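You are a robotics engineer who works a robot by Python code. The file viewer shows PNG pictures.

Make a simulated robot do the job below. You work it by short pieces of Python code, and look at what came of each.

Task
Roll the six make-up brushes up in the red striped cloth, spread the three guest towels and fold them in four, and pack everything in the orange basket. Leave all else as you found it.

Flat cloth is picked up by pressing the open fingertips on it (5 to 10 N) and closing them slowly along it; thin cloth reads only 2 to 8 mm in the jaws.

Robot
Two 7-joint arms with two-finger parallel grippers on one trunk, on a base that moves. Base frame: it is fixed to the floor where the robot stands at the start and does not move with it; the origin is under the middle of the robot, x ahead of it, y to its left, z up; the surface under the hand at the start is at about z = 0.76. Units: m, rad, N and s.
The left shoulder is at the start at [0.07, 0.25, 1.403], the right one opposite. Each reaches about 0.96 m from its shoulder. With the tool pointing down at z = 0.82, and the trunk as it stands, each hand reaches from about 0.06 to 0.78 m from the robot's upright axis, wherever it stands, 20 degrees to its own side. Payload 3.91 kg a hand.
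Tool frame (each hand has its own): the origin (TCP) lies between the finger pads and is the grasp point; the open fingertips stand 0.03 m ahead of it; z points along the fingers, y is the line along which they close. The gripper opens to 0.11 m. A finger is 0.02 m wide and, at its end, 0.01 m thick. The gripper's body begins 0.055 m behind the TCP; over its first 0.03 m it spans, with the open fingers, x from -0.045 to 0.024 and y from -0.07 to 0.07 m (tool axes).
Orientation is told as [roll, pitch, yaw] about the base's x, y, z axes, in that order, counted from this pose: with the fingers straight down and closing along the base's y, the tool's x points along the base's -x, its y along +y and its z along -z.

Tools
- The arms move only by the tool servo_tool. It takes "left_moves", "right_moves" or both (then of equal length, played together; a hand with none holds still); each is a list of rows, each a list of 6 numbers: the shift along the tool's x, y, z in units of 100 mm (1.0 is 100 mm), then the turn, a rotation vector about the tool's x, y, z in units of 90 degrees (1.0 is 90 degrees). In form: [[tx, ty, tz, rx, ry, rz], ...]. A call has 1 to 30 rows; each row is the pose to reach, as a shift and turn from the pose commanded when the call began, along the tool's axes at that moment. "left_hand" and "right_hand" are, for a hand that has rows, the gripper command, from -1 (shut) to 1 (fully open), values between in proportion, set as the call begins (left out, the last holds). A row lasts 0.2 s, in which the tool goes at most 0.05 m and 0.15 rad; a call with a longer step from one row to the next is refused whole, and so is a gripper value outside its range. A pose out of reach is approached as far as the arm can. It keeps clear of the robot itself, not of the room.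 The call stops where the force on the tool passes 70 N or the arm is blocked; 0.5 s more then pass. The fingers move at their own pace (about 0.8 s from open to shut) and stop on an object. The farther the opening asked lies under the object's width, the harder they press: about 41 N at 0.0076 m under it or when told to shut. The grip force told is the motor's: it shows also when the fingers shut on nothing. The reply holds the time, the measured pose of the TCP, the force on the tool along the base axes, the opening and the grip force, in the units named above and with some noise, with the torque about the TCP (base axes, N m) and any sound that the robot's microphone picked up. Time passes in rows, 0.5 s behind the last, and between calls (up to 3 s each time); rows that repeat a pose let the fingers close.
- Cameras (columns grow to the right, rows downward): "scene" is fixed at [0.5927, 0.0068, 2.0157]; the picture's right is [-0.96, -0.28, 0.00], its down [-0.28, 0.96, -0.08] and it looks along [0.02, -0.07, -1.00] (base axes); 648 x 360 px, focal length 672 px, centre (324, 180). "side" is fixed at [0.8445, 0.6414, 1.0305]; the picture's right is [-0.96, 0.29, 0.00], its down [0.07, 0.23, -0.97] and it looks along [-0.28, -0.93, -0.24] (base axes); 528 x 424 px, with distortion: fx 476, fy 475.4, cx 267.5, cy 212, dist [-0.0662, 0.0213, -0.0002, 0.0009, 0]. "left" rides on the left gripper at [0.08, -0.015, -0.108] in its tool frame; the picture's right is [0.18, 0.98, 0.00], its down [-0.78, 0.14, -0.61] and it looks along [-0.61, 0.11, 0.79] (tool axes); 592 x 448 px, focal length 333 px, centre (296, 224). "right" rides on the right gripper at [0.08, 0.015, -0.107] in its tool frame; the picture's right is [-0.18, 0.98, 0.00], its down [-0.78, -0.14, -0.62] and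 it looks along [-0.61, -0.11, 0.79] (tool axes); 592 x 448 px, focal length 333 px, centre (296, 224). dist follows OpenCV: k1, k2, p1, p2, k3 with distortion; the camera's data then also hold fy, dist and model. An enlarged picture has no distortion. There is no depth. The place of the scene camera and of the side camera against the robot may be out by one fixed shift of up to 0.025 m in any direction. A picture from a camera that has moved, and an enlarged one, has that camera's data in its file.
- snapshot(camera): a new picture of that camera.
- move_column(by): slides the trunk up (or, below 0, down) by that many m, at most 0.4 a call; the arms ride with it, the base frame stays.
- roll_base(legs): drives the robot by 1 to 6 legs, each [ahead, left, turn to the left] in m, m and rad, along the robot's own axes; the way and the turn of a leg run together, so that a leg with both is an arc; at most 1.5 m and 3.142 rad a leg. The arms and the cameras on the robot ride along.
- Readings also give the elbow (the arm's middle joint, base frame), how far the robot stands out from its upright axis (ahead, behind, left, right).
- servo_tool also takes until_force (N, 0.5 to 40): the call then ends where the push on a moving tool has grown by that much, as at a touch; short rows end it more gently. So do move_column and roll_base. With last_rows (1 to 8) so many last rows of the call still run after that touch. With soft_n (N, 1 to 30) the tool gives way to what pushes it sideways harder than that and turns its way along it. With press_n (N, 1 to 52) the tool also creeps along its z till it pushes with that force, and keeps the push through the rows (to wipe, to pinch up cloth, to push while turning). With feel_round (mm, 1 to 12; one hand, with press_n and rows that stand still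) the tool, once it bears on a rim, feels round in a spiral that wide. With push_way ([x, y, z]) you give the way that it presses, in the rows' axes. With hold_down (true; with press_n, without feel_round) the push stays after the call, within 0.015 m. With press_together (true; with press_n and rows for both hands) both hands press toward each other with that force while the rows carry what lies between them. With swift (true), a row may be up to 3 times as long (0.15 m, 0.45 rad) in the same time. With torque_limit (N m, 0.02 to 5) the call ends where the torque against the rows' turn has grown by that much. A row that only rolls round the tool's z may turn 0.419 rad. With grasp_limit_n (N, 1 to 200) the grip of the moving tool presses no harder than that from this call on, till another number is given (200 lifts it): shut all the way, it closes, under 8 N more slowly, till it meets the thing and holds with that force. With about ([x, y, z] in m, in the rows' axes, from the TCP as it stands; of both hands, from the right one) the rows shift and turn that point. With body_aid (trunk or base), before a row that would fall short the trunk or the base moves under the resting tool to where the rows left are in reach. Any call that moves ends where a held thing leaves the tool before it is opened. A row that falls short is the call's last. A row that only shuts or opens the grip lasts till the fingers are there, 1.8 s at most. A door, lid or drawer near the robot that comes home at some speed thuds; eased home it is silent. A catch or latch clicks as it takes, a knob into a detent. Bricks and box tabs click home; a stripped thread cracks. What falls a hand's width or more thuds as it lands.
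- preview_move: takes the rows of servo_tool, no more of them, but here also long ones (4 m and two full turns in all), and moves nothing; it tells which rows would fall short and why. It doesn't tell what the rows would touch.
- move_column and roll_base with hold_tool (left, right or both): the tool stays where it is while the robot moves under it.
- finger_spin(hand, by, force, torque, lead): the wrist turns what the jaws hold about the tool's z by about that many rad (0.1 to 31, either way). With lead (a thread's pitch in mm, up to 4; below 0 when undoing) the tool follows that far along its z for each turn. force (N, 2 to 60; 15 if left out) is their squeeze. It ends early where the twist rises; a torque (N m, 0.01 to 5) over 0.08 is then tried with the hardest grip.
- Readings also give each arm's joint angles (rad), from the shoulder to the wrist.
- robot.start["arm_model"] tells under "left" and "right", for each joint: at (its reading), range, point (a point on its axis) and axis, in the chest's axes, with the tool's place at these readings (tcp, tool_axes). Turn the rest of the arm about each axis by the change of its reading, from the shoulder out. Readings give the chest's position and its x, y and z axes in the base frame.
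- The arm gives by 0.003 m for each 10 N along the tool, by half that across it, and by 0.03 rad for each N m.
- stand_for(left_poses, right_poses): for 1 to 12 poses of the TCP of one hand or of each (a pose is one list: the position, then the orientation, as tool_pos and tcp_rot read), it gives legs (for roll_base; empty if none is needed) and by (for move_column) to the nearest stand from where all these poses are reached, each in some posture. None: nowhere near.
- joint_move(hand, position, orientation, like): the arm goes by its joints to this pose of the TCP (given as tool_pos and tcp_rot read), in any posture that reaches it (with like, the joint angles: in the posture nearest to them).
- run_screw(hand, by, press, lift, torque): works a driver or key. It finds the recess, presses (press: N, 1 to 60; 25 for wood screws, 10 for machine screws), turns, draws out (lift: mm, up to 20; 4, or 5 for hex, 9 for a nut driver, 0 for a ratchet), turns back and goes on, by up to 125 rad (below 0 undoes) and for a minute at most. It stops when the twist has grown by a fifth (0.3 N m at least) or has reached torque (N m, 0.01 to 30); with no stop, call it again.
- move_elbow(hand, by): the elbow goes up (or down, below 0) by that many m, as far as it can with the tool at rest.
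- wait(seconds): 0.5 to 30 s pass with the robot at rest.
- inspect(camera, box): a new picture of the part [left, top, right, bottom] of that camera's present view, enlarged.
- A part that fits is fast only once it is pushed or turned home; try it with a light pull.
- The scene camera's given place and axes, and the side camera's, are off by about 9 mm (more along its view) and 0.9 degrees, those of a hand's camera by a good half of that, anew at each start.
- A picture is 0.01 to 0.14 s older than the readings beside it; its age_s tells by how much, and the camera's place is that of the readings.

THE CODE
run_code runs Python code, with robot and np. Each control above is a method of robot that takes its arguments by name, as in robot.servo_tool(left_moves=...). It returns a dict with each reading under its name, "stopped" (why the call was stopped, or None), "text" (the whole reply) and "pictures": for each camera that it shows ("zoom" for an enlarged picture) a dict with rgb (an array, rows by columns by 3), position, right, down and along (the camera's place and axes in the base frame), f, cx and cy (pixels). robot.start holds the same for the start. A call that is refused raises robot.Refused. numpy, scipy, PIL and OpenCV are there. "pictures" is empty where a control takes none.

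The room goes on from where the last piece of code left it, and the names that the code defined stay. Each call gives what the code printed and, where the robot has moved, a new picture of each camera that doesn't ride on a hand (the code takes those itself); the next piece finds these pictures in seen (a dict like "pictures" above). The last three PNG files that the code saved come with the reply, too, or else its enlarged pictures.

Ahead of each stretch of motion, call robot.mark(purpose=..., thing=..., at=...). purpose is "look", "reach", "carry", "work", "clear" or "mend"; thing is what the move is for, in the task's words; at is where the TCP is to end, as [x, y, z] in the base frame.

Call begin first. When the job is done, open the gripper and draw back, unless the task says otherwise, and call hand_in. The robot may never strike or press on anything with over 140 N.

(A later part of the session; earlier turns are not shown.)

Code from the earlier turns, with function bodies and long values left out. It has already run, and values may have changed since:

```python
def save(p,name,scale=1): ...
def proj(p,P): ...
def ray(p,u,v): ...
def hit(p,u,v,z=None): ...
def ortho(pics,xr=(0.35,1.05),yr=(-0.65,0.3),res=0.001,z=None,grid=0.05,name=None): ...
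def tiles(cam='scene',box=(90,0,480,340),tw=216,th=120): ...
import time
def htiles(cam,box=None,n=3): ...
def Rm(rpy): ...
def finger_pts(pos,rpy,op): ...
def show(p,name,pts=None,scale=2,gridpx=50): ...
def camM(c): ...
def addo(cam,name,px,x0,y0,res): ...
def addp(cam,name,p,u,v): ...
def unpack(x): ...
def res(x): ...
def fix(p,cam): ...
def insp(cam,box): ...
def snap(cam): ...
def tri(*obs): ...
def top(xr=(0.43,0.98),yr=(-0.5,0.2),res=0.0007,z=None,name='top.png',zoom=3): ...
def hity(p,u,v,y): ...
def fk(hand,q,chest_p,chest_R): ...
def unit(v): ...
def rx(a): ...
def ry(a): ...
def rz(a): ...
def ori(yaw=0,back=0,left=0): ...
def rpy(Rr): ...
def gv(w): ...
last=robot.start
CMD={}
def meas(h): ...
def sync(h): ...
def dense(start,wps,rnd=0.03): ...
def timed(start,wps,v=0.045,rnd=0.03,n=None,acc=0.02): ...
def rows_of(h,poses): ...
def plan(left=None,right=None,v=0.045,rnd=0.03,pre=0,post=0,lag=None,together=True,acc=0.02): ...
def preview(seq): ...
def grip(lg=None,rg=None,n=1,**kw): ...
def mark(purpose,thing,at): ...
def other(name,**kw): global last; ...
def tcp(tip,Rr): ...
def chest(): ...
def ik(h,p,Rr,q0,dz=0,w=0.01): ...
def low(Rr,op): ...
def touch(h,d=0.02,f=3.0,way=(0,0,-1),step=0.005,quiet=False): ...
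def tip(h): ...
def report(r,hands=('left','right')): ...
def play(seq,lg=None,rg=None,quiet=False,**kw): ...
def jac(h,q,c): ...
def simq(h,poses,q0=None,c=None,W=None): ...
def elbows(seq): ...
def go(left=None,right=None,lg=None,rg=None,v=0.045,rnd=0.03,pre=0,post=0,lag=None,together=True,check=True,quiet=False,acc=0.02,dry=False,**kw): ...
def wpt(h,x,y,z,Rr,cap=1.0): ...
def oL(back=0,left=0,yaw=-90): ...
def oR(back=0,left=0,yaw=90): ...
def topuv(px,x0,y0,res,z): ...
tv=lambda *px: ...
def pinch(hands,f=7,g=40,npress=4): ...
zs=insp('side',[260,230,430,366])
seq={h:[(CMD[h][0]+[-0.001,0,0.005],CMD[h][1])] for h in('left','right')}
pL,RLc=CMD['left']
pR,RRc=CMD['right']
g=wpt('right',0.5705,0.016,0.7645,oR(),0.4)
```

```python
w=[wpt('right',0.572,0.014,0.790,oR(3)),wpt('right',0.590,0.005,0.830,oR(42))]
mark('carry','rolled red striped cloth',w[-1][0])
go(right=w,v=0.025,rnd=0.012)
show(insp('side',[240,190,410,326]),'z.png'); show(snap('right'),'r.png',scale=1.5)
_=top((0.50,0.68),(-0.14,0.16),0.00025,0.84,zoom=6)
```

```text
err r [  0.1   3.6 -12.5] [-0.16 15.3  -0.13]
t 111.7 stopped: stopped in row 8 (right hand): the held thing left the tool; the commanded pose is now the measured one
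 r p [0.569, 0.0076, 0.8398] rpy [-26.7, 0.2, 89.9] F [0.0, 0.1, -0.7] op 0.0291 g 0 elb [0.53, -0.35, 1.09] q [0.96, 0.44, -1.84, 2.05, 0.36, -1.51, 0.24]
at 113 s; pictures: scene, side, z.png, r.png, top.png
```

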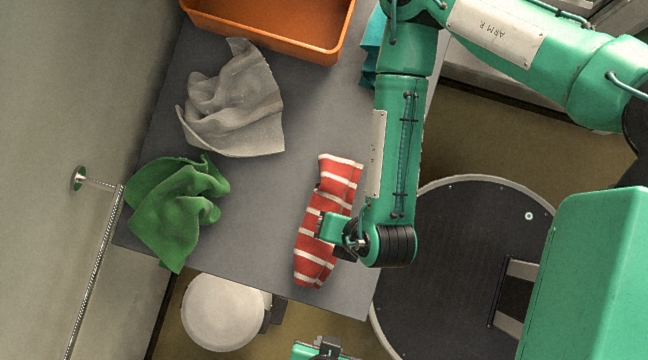

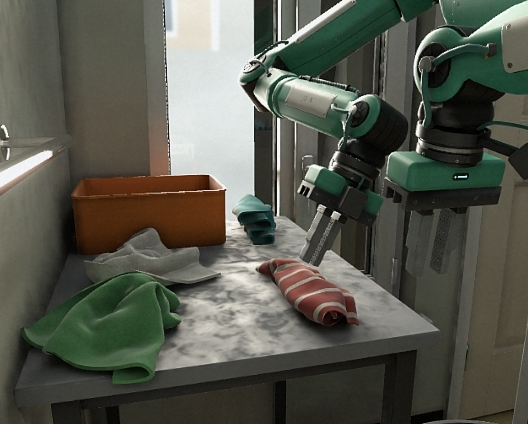

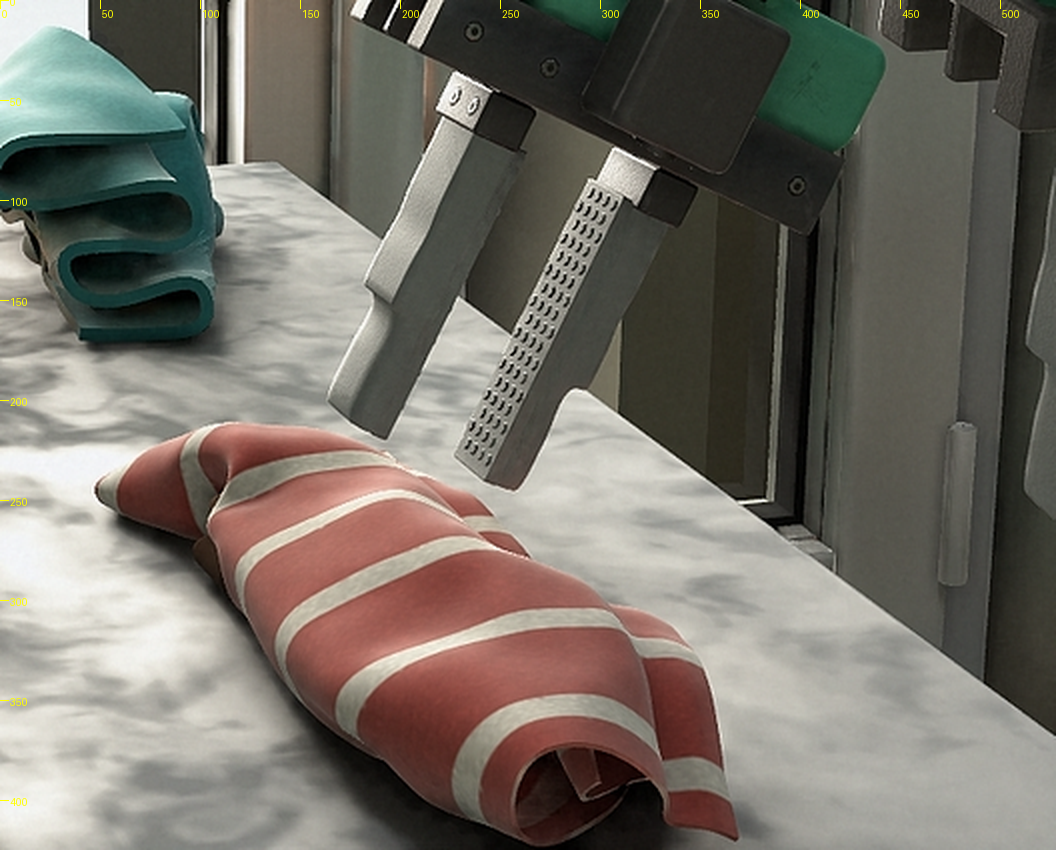

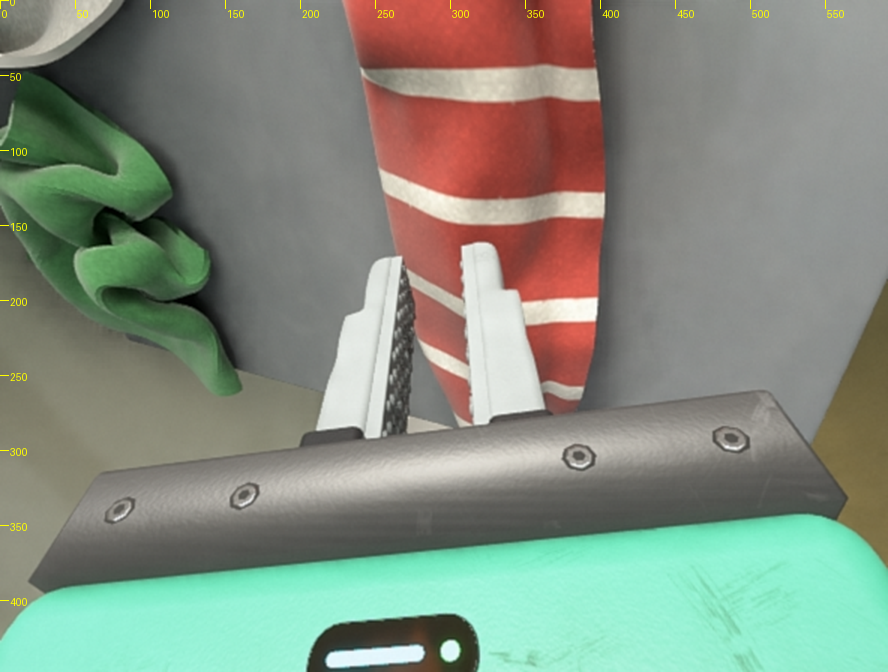

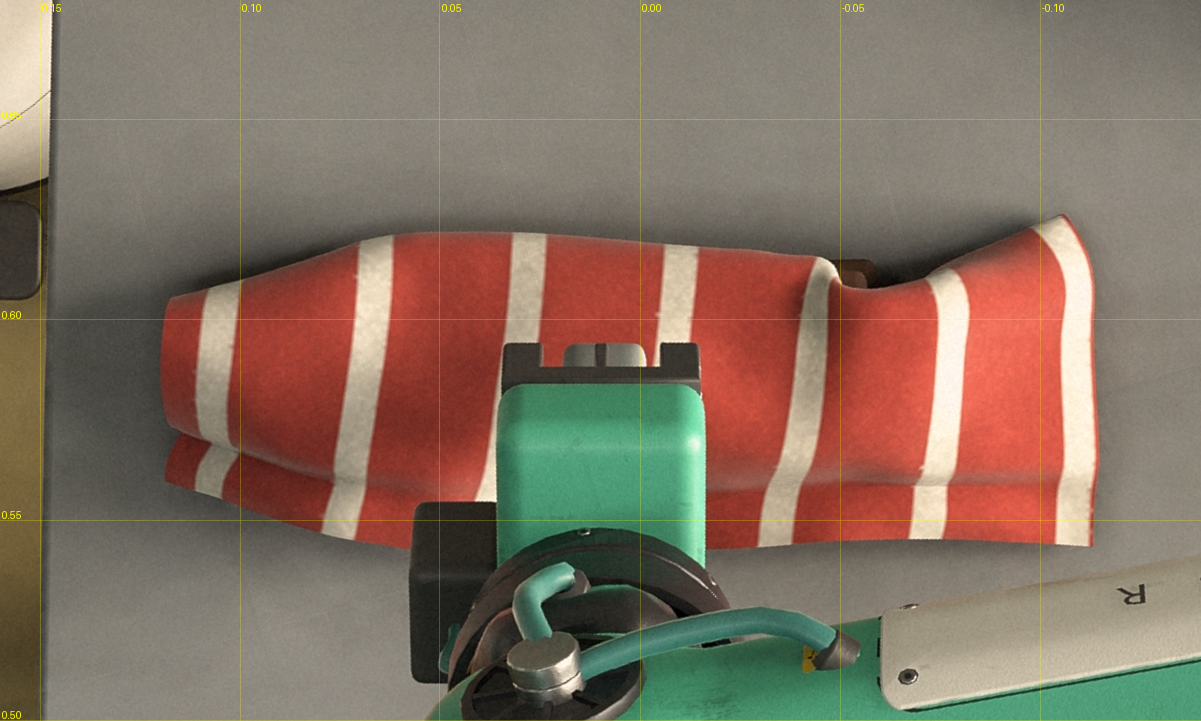

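```python
_=top((0.52,0.66),(-0.13,0.0),0.00015,0.775,zoom=6)
show(insp('side',[245,245,325,310]),'z.png'); show(insp('side',[300,285,370,340]),'z2.png')
print(last['text'])
```

```text
t: 111.7
left_tool_pos: [0.5215, 0.2095, 0.8901]
left_tcp_rot: [0.002, -0.168, -1.569]
left_contact_force: [-0.2, -0.4, 0.3]
left_torque: [0.05, -0.04, 0.01]
left_opening: 0.0204
left_finger_force: 0.1
left_joint angles: [0.923, 0.89, -1.587, 2.253, 0.946, -1.272, -0.162]
left_elbow: [0.444, 0.5979, 1.1411]
right_tool_pos: [0.569, 0.0076, 0.8398]
right_tcp_rot: [-0.466, 0.003, 1.569]
right_contact_force: [0.0, 0.1, -0.7]
right_torque: [0.01, -0.03, 0.0]
right_opening: 0.0291
right_finger_force: 0.1
right_joint angles: [0.962, 0.436, -1.843, 2.046, 0.365, -1.506, 0.239]
right_elbow: [0.532, -0.352, 1.086]
right joints allow a turn about the tool's z of: [4.189, -4.014]
trunk travel left (down, up): [-0.737, 0.203]
robot x, y, heading: [0.1596, 0.0501, -0.001]
stands out: [0.46, 0.29, 0.62, 0.47]
chest position: [0.1652, 0.0509, 1.302]
chest axes: [[1.0, -0.0001, -0.0032], [0.0001, 1.0, -0.0008], [0.0032, 0.0008, 1.0]]
stopped in row 8 (right hand): the held thing left the tool; the commanded pose is now the measured one
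at 113 s; pictures: top.png, z.png, z2.png
```

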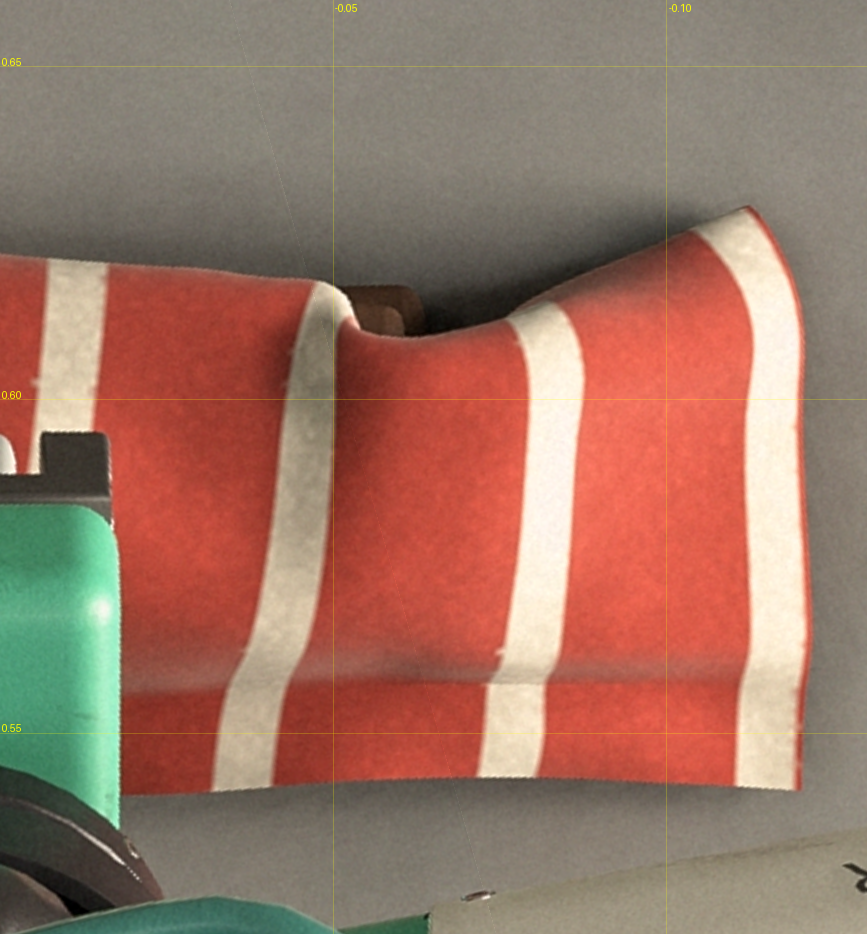

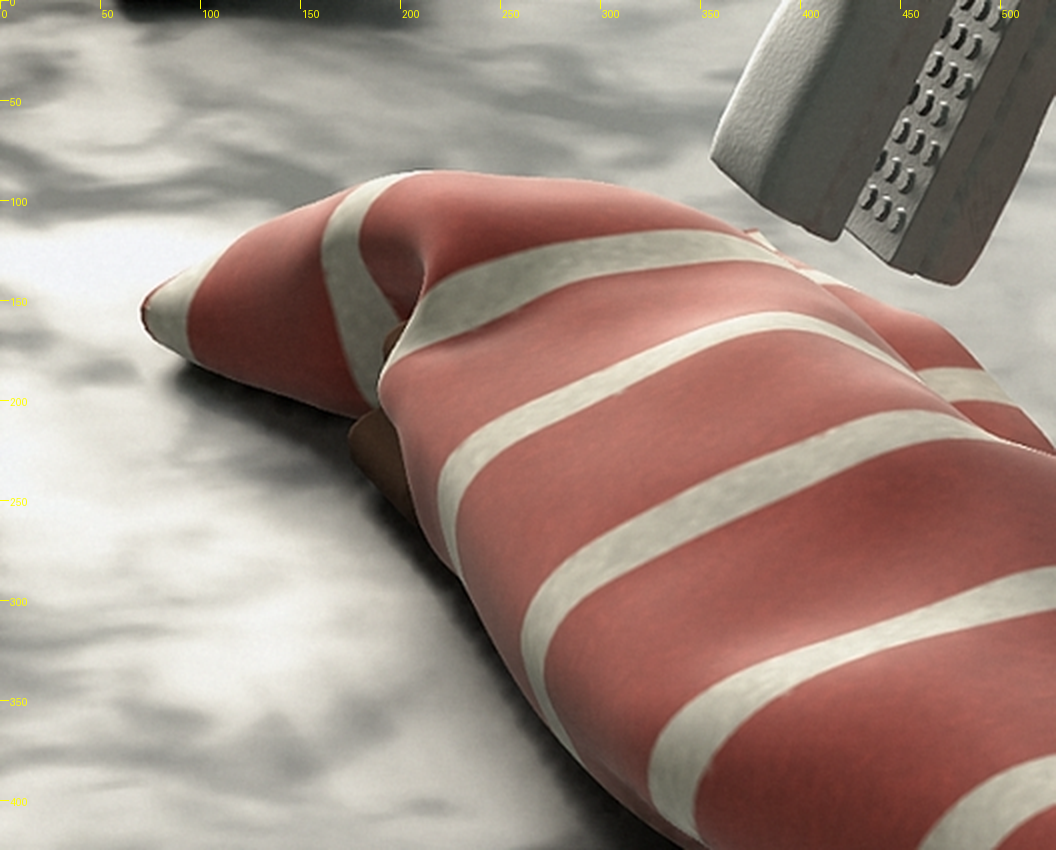

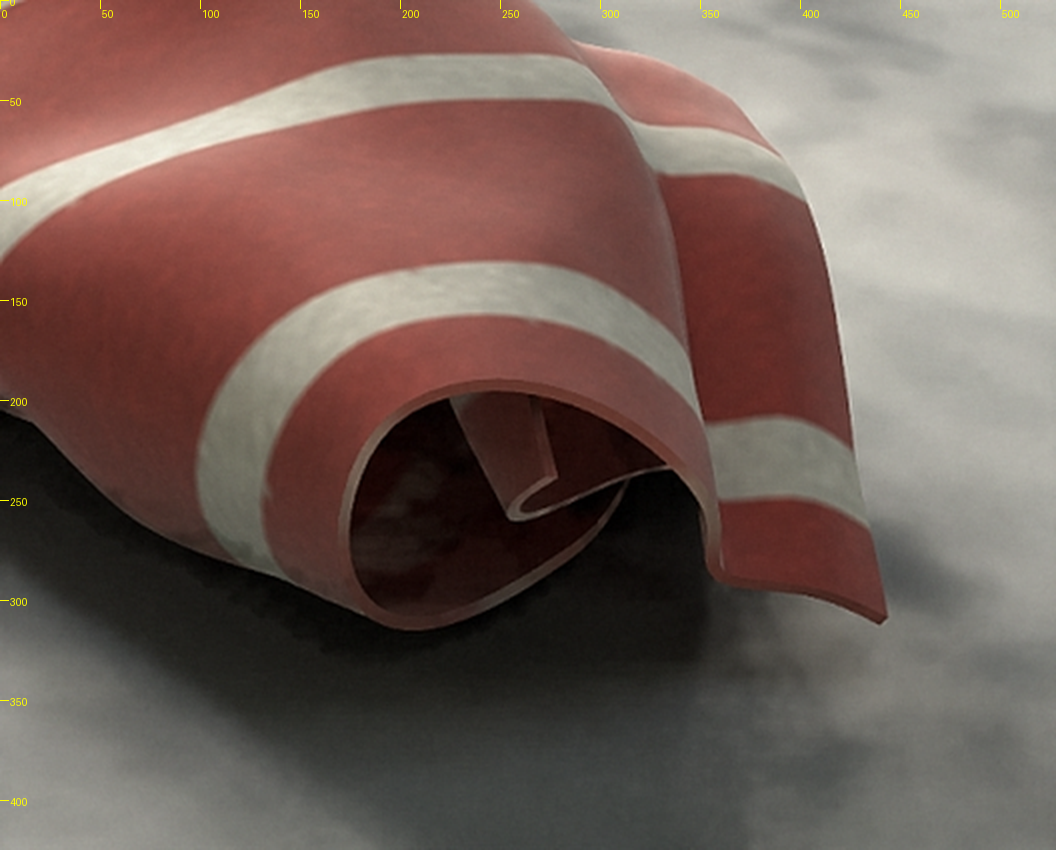

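```python
mark('mend','rolled red striped cloth',[0.535,-0.095,0.84])
t_=time.time()
go(right=[wpt('right',0.56,-0.04,0.825,oR(15,-8)),wpt('right',0.535,-0.095,0.815,oR(8,-15))],rg=0.016)
print('wall',time.time()-t_)
_=top((0.50,0.68),(-0.14,0.16),0.00025,0.77,zoom=6)
zs=insp('side',[240,230,400,358]); show(zs,'z.png'); zr=snap('right'); show(zr,'r.png',scale=1.5)
```

```text
  err r [ 0.4 -0.8  0.6] [ 0.01 -0.3  -0.01]
t 115.0 stopped: None
 r p [0.5302, -0.1045, 0.8443] rpy [-8.3, -15.0, 90.1] F [-0.5, 0.1, 0.4] op 0.0160 g 0 elb [0.45, -0.5, 1.15] q [0.99, 0.89, -1.82, 2.2, 0.69, -1.0, -0.02]
wall 1.2366039752960205
at 115 s; pictures: scene, side, top.png, z.png, r.png
```

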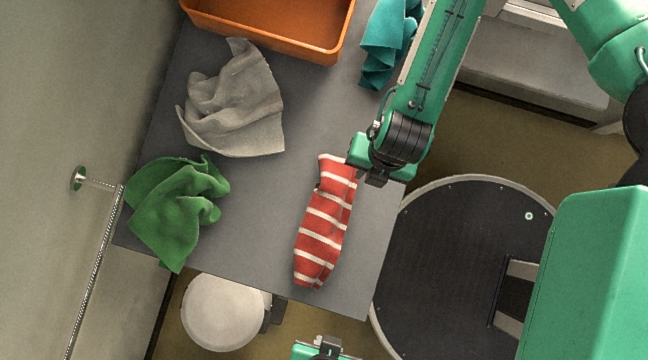

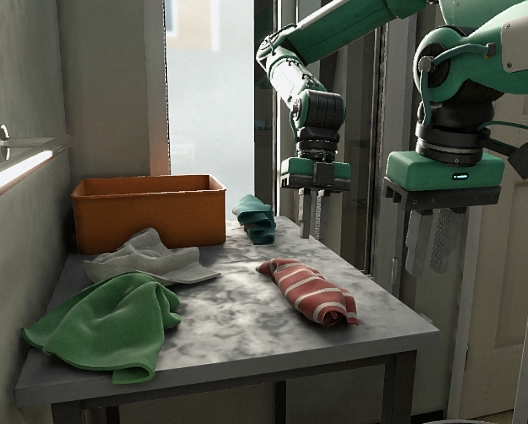

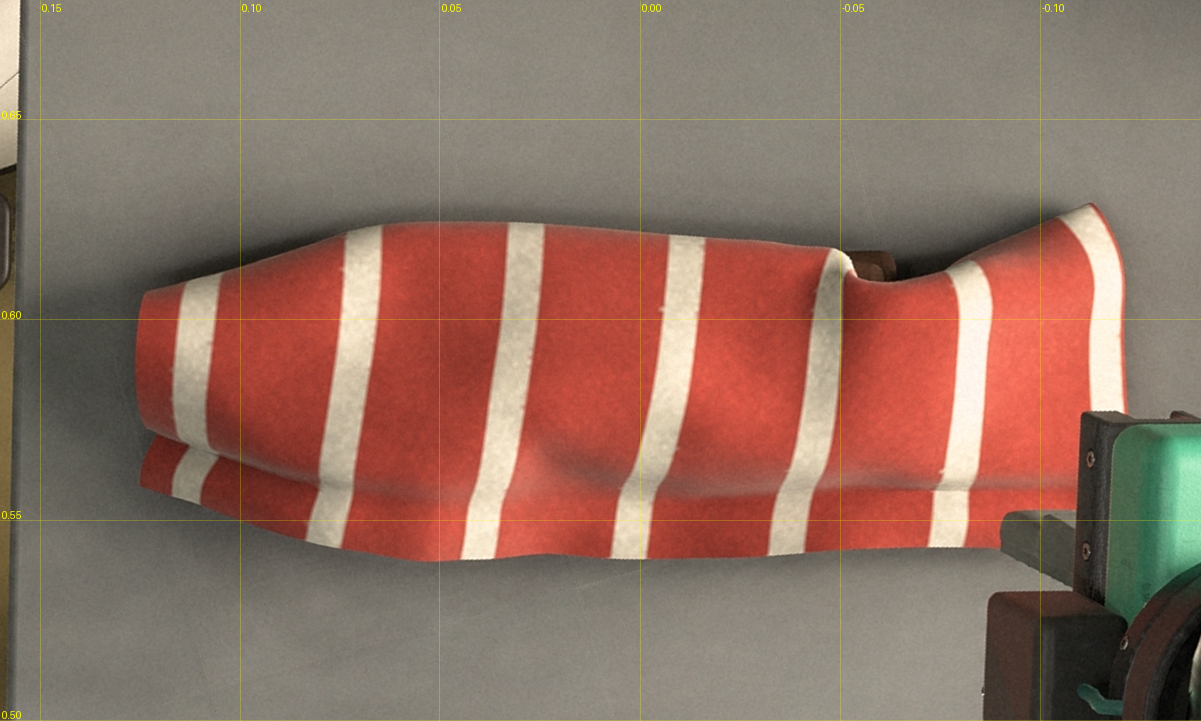

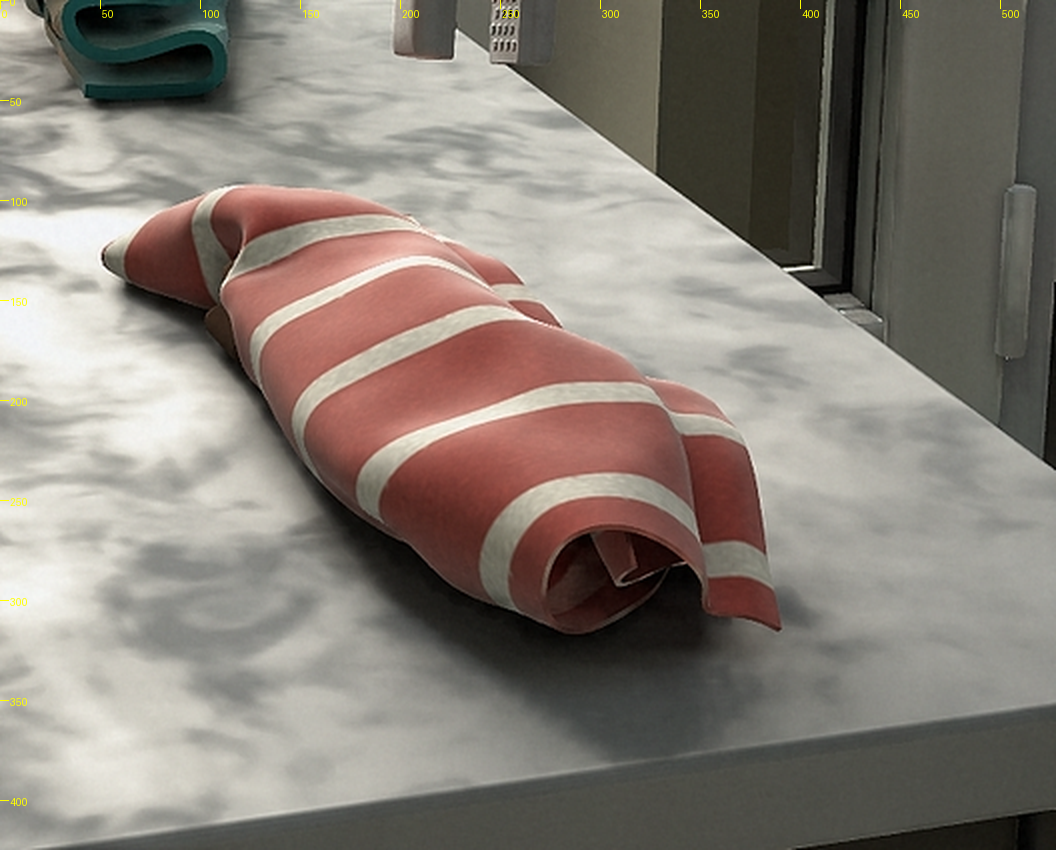

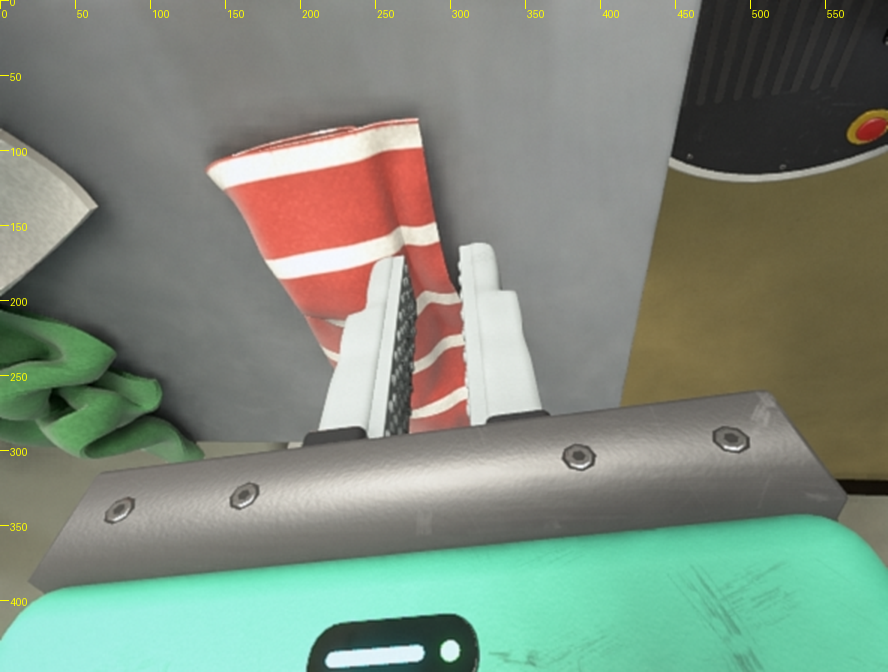

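```python
tv=lambda *px: topuv(px,0.68,0.16,0.00025,0.77)
for n,a,b in[('LC',tv(141,486),(zs,390.5,314.5)),('S1+',tv(172,496),(zs,386.5,292.5)),('S1-',tv(200,503),(zs,382,274)),('S2+',tv(307,540),(zs,372.5,222.5)),('S2-',tv(342,548),(zs,367.5,211.5)),('S5+',tv(768,555),(zs,272.5,151.5)),('S5-',tv(804,552),(zs,266.5,143)),('S6+',tv(928,547),(zr,440/1.5,242/1.5)),('S6-',tv(966,547),(zr,437/1.5,223/1.5))]:
    print(n,tri(a,b))
for nm,ys,pts in[('S2',[0.069,0.069,0.069,0.071,0.073,0.075],[(372,515),(368,480),(420,440),(500,410),(590,392),(655,397)]),('S3',[0.029,0.029,0.030,0.032,0.035],[(305,460),(300,410),(380,355),(460,320),(515,314)]),('S4',[-0.011,-0.011,-0.010,-0.008,-0.002],[(258,375),(260,335),(340,290),(420,262),(485,285)])]:
    print(nm,[tuple(hity(zs,u/2,v/2,y)[[0,2]].round(3).tolist()) for (u,v),y in zip(pts,ys)])
```

```text
LC (array([0.5581, 0.1254, 0.7644]), np.float64(0.0002))
S1+ (array([0.5558, 0.1172, 0.7695]), np.float64(0.0002))
S1- (array([0.5542, 0.1098, 0.7738]), np.float64(0.0001))
S2+ (array([0.5452, 0.0827, 0.7834]), np.float64(0.0002))
S2- (array([0.5432, 0.074 , 0.7846]), np.float64(0.0002))
S5+ (array([ 0.541 , -0.0317,  0.7729]), np.float64(0.0003))
S5- (array([ 0.5412, -0.0404,  0.7742]), np.float64(0.001))
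S6+ (array([ 0.5428, -0.0717,  0.7712]), np.float64(0.0005))
S6- (array([ 0.5424, -0.0811,  0.7703]), np.float64(0.0008))
S2 [(0.622, 0.772), (0.623, 0.78), (0.611, 0.787), (0.595, 0.792), (0.576, 0.795), (0.562, 0.793)]
S3 [(0.622, 0.767), (0.624, 0.779), (0.606, 0.79), (0.588, 0.797), (0.577, 0.798)]
S4 [(0.62, 0.771), (0.62, 0.781), (0.601, 0.79), (0.582, 0.796), (0.569, 0.791)]
at 115 s; pictures: none, as the robot has not moved
```

```python
RLh=rz(-15)@oL(55); RRh=rz(12)@oR(46)
wl=[wpt('left',0.505,0.11,0.81,RLh),wpt('left',0.530,0.081,0.784,RLh,0.5),wpt('left',0.555,0.074,0.783,RLh,0.3)]
wr=[wpt('right',0.515,-0.06,0.80,RRh),wpt('right',0.528,-0.043,0.7755,RRh,0.5),wpt('right',0.552,-0.039,0.7745,RRh,0.3)]
mark('mend','tail of the red striped cloth',wr[-1][0])
go(left=wl,right=wr,lg=0.020,rnd=0.008)
show(insp('side',[270,240,400,344]),'z.png'); show(insp('left',[200,70,420,236]),'l.png',scale=1.5); show(insp('right',[180,70,400,236]),'r.png',scale=1.5)
```

```text
err l [ 0.   0.4 -1.1] [ 0.68  0.11 -0.02]
  err r [-0.5  0.2 -0.7] [ 0.03 -0.12 -0.01]
t 118.0 stopped: None
 l p [0.5333, 0.0848, 0.7996] rpy [54.7, 0.6, -105.0] F [-0.6, -0.4, 0.6] op 0.0204 g 0 elb [0.43, 0.48, 1.01] q [0.61, 0.51, -1.86, 1.99, -0.51, -1.38, 0.12]
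 r p [0.5294, -0.0443, 0.7946] rpy [-46.1, 0.0, 102.0] F [-0.9, 0.0, -1.2] op 0.0160 g 0 elb [0.44, -0.42, 1.04] q [0.71, 0.63, -1.92, 2.07, -0.34, -1.35, 0.17]
at 118 s; pictures: scene, side, z.png, l.png, r.png
```

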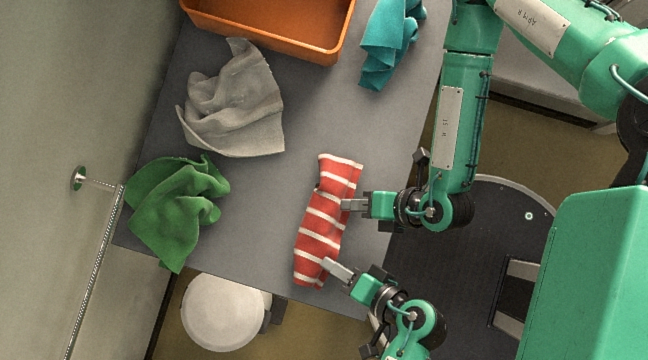

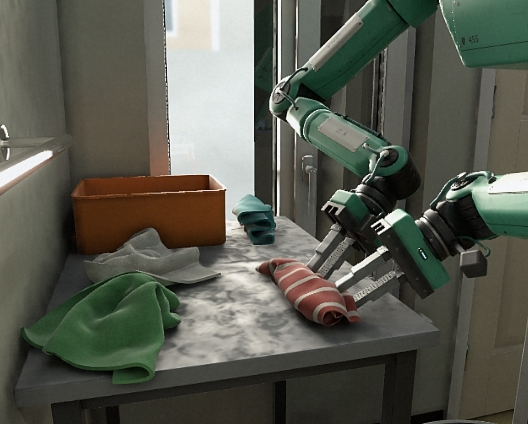

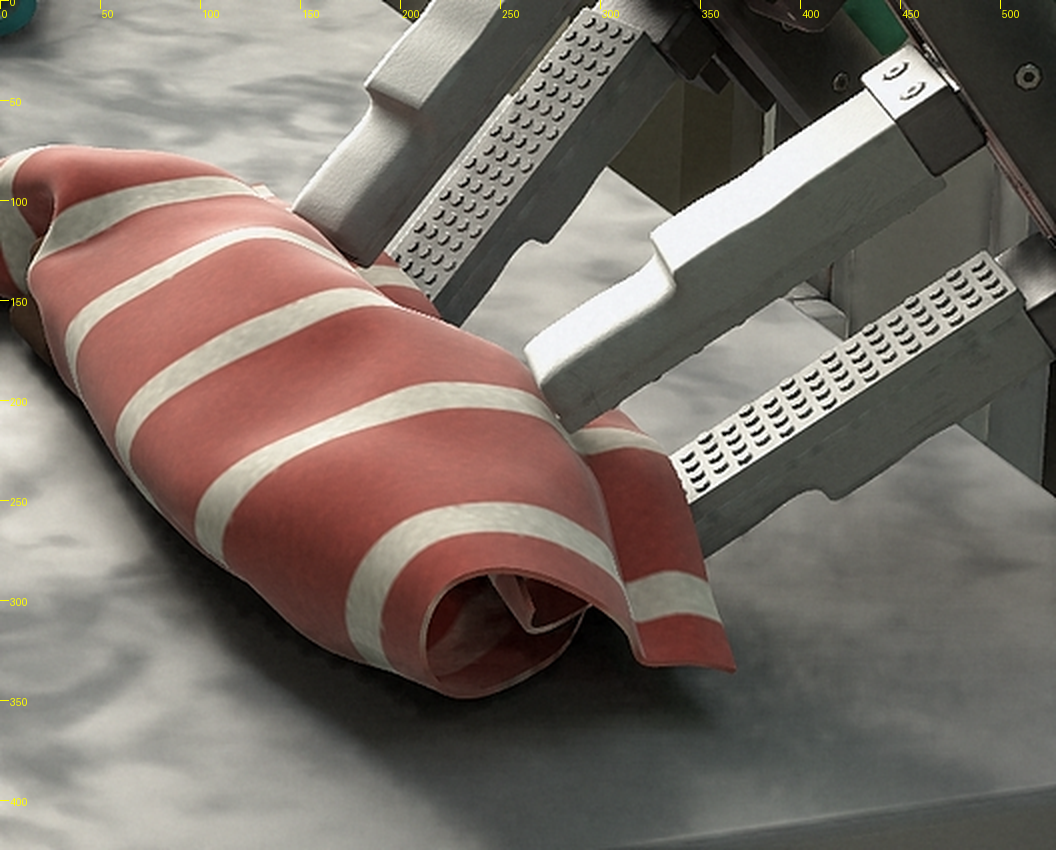

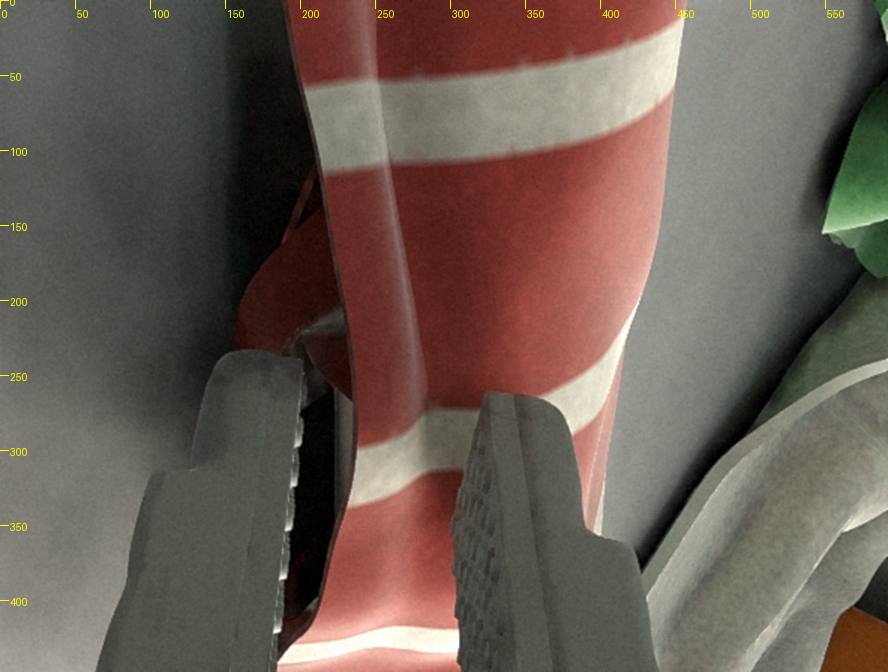

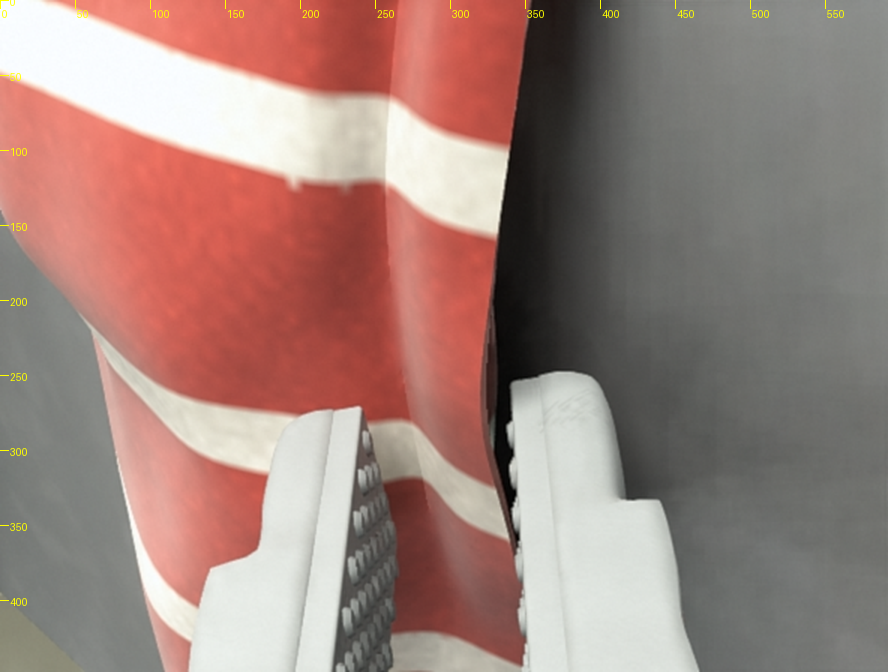

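```python
grip(lg=0,rg=0,grasp_limit_n=200)
wl=[wpt('left',0.556,0.074,0.805,rz(-15)@oL(50)),wpt('left',0.585,0.074,0.838,rz(-10)@oL(35,5)),wpt('left',0.630,0.074,0.848,rz(-5)@oL(18,10))]
wr=[wpt('right',0.555,-0.039,0.800,rz(12)@oR(46)),wpt('right',0.585,-0.039,0.835,rz(8)@oR(33,-5)),wpt('right',0.628,-0.039,0.845,rz(4)@oR(18,-10))]
mark('mend','tail of the red striped cloth',wr[-1][0])
go(left=wl,right=wr,v=0.022,rnd=0.015)
show(insp('side',[230,220,400,356]),'z.png'); show(snap('left'),'l.png',scale=1.5); show(snap('right'),'r.png',scale=1.5)
```

```text
err l [ 0.6 -0.8  0.4] [ 0.68  0.11 -0.02]
  err r [-0.2 -0.4  0.2] [ 0.14 -0.1  -0.01]
t 118.7 stopped: None
 l p [0.5339, 0.084, 0.8] rpy [54.7, 0.6, -105.0] F [-0.5, -0.5, 0.7] op 0.0017 g 41 elb [0.43, 0.48, 1.01] q [0.61, 0.51, -1.86, 1.98, -0.51, -1.38, 0.11]
 r p [0.5292, -0.0447, 0.7948] rpy [-46.1, -0.1, 102.0] F [-1.1, -0.3, -1.0] op 0.0017 g 41 elb [0.44, -0.42, 1.04] q [0.71, 0.63, -1.92, 2.07, -0.34, -1.35, 0.17]
 extra {'left_mean force': [-0.5, -0.37, 0.61], 'right_mean force': [-0.84, -0.26, -0.98]}
  err l [-0.3 -0.2 -0.1] [ 0.72 -0.05  0.12]
  err r [ 0.8  0.6 -0.4] [ 0.2   0.02 -0.21]
t 122.8 stopped: None
 l p [0.6229, 0.0835, 0.8765] rpy [18.0, -9.3, -94.9] F [-0.4, -0.3, 0.4] op 0.0017 g 41 elb [0.5, 0.48, 1.07] q [0.86, 0.52, -1.49, 2.0, 0.61, -1.35, -0.15]
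 r p [0.6189, -0.045, 0.8727] rpy [-18.0, -10.2, 93.8] F [-0.4, -0.2, -0.6] op 0.0017 g 41 elb [0.5, -0.44, 1.13] q [1.0, 0.69, -1.67, 2.07, 0.65, -1.18, -0.07]
at 123 s; pictures: scene, side, z.png, l.png, r.png
```

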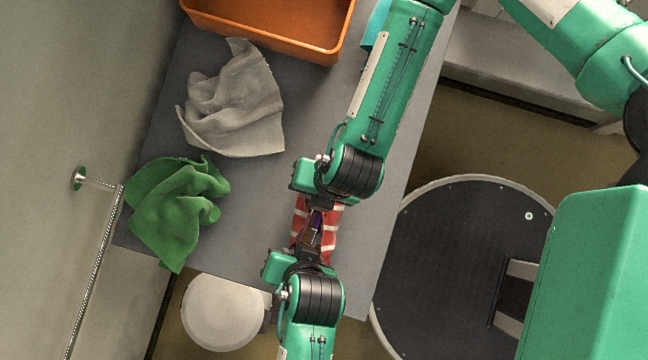

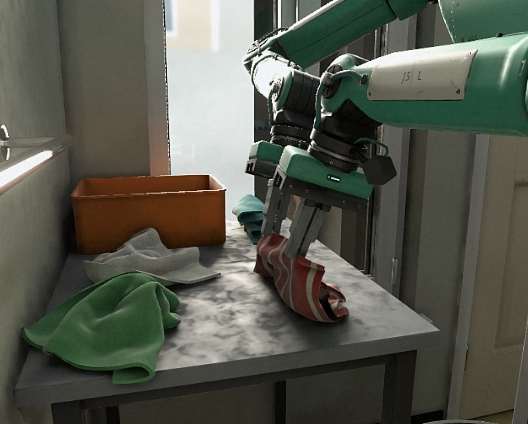

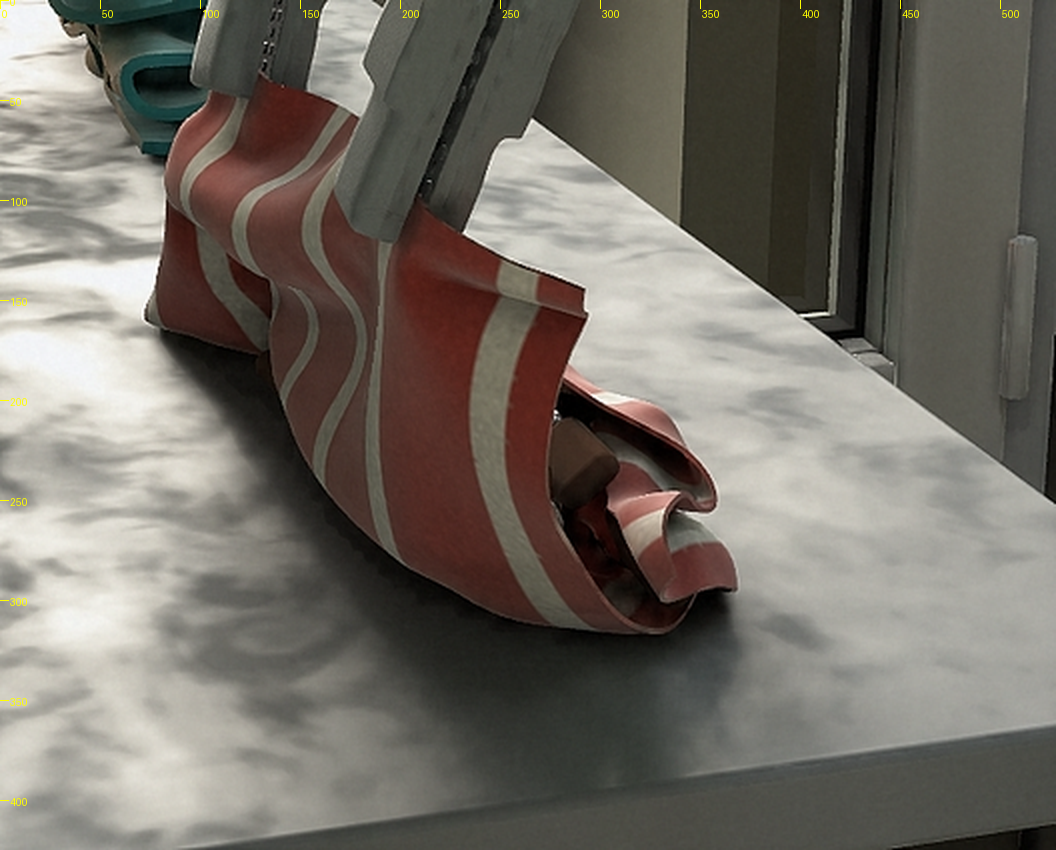

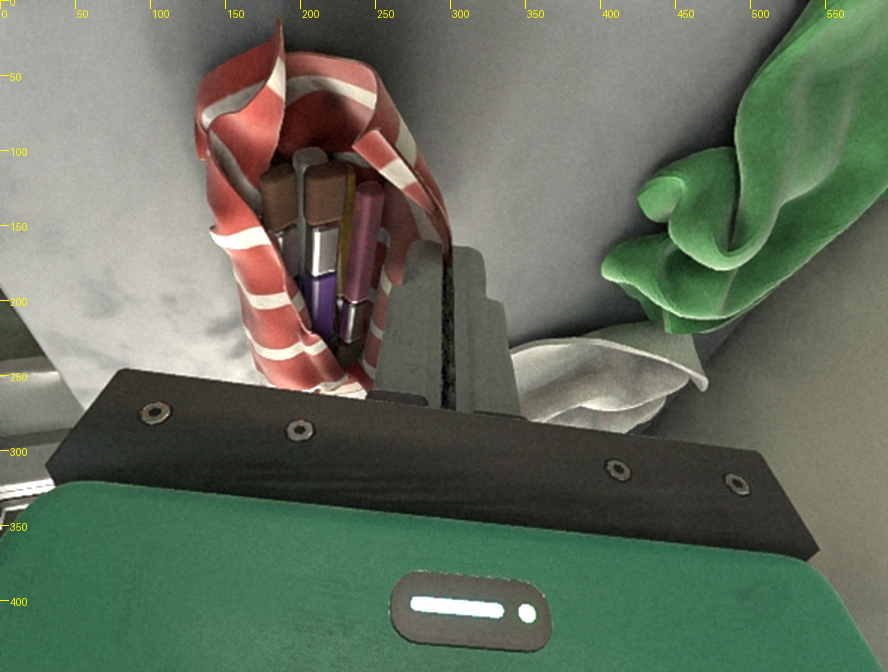

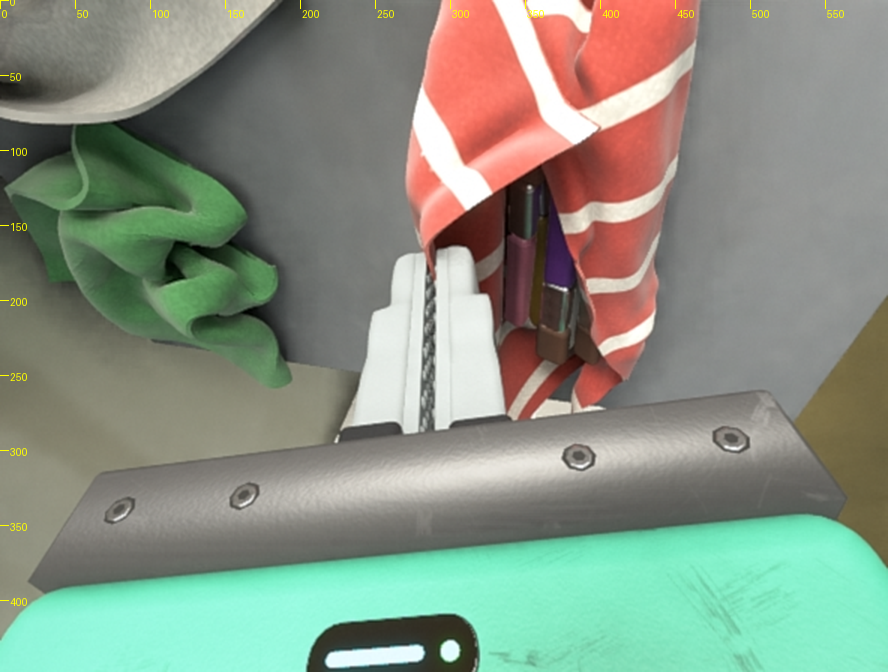

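```python
wl=[wpt('left',0.675,0.074,0.825,oL(0,12)),wpt('left',0.705,0.074,0.785,oL(-15,14))]
wr=[wpt('right',0.673,-0.039,0.822,oR(0,-12)),wpt('right',0.700,-0.039,0.785,oR(-15,-14))]
mark('mend','tail of the red striped cloth',wr[-1][0])
go(left=wl,right=wr,v=0.022,rnd=0.015)
show(insp('side',[200,220,400,380]),'z.png'); show(snap('right'),'r.png',scale=1.5)
_=top((0.50,0.74),(-0.14,0.16),0.00025,0.77,zoom=6)
```

```text
err l [-0.5  0.7  0.3] [ 0.42 -0.38  0.42]
  err r [0.5 0.  0.4] [-0.08  0.12  0.04]
t 126.1 stopped: None
 l p [0.7143, 0.0857, 0.8139] rpy [-14.6, -13.6, -89.7] F [-0.2, -0.4, 0.3] op 0.0017 g 41 elb [0.54, 0.42, 1.07] q [0.91, 0.34, -1.35, 1.32, 1.32, -1.36, -0.71]
 r p [0.7073, -0.047, 0.8135] rpy [15.1, -13.9, 90.0] F [-1.1, -0.5, 1.2] op 0.0017 g 41 elb [0.54, -0.37, 1.12] q [1.04, 0.49, -1.58, 1.4, 1.52, -1.22, -0.74]
at 126 s; pictures: scene, side, z.png, r.png, top.png
```

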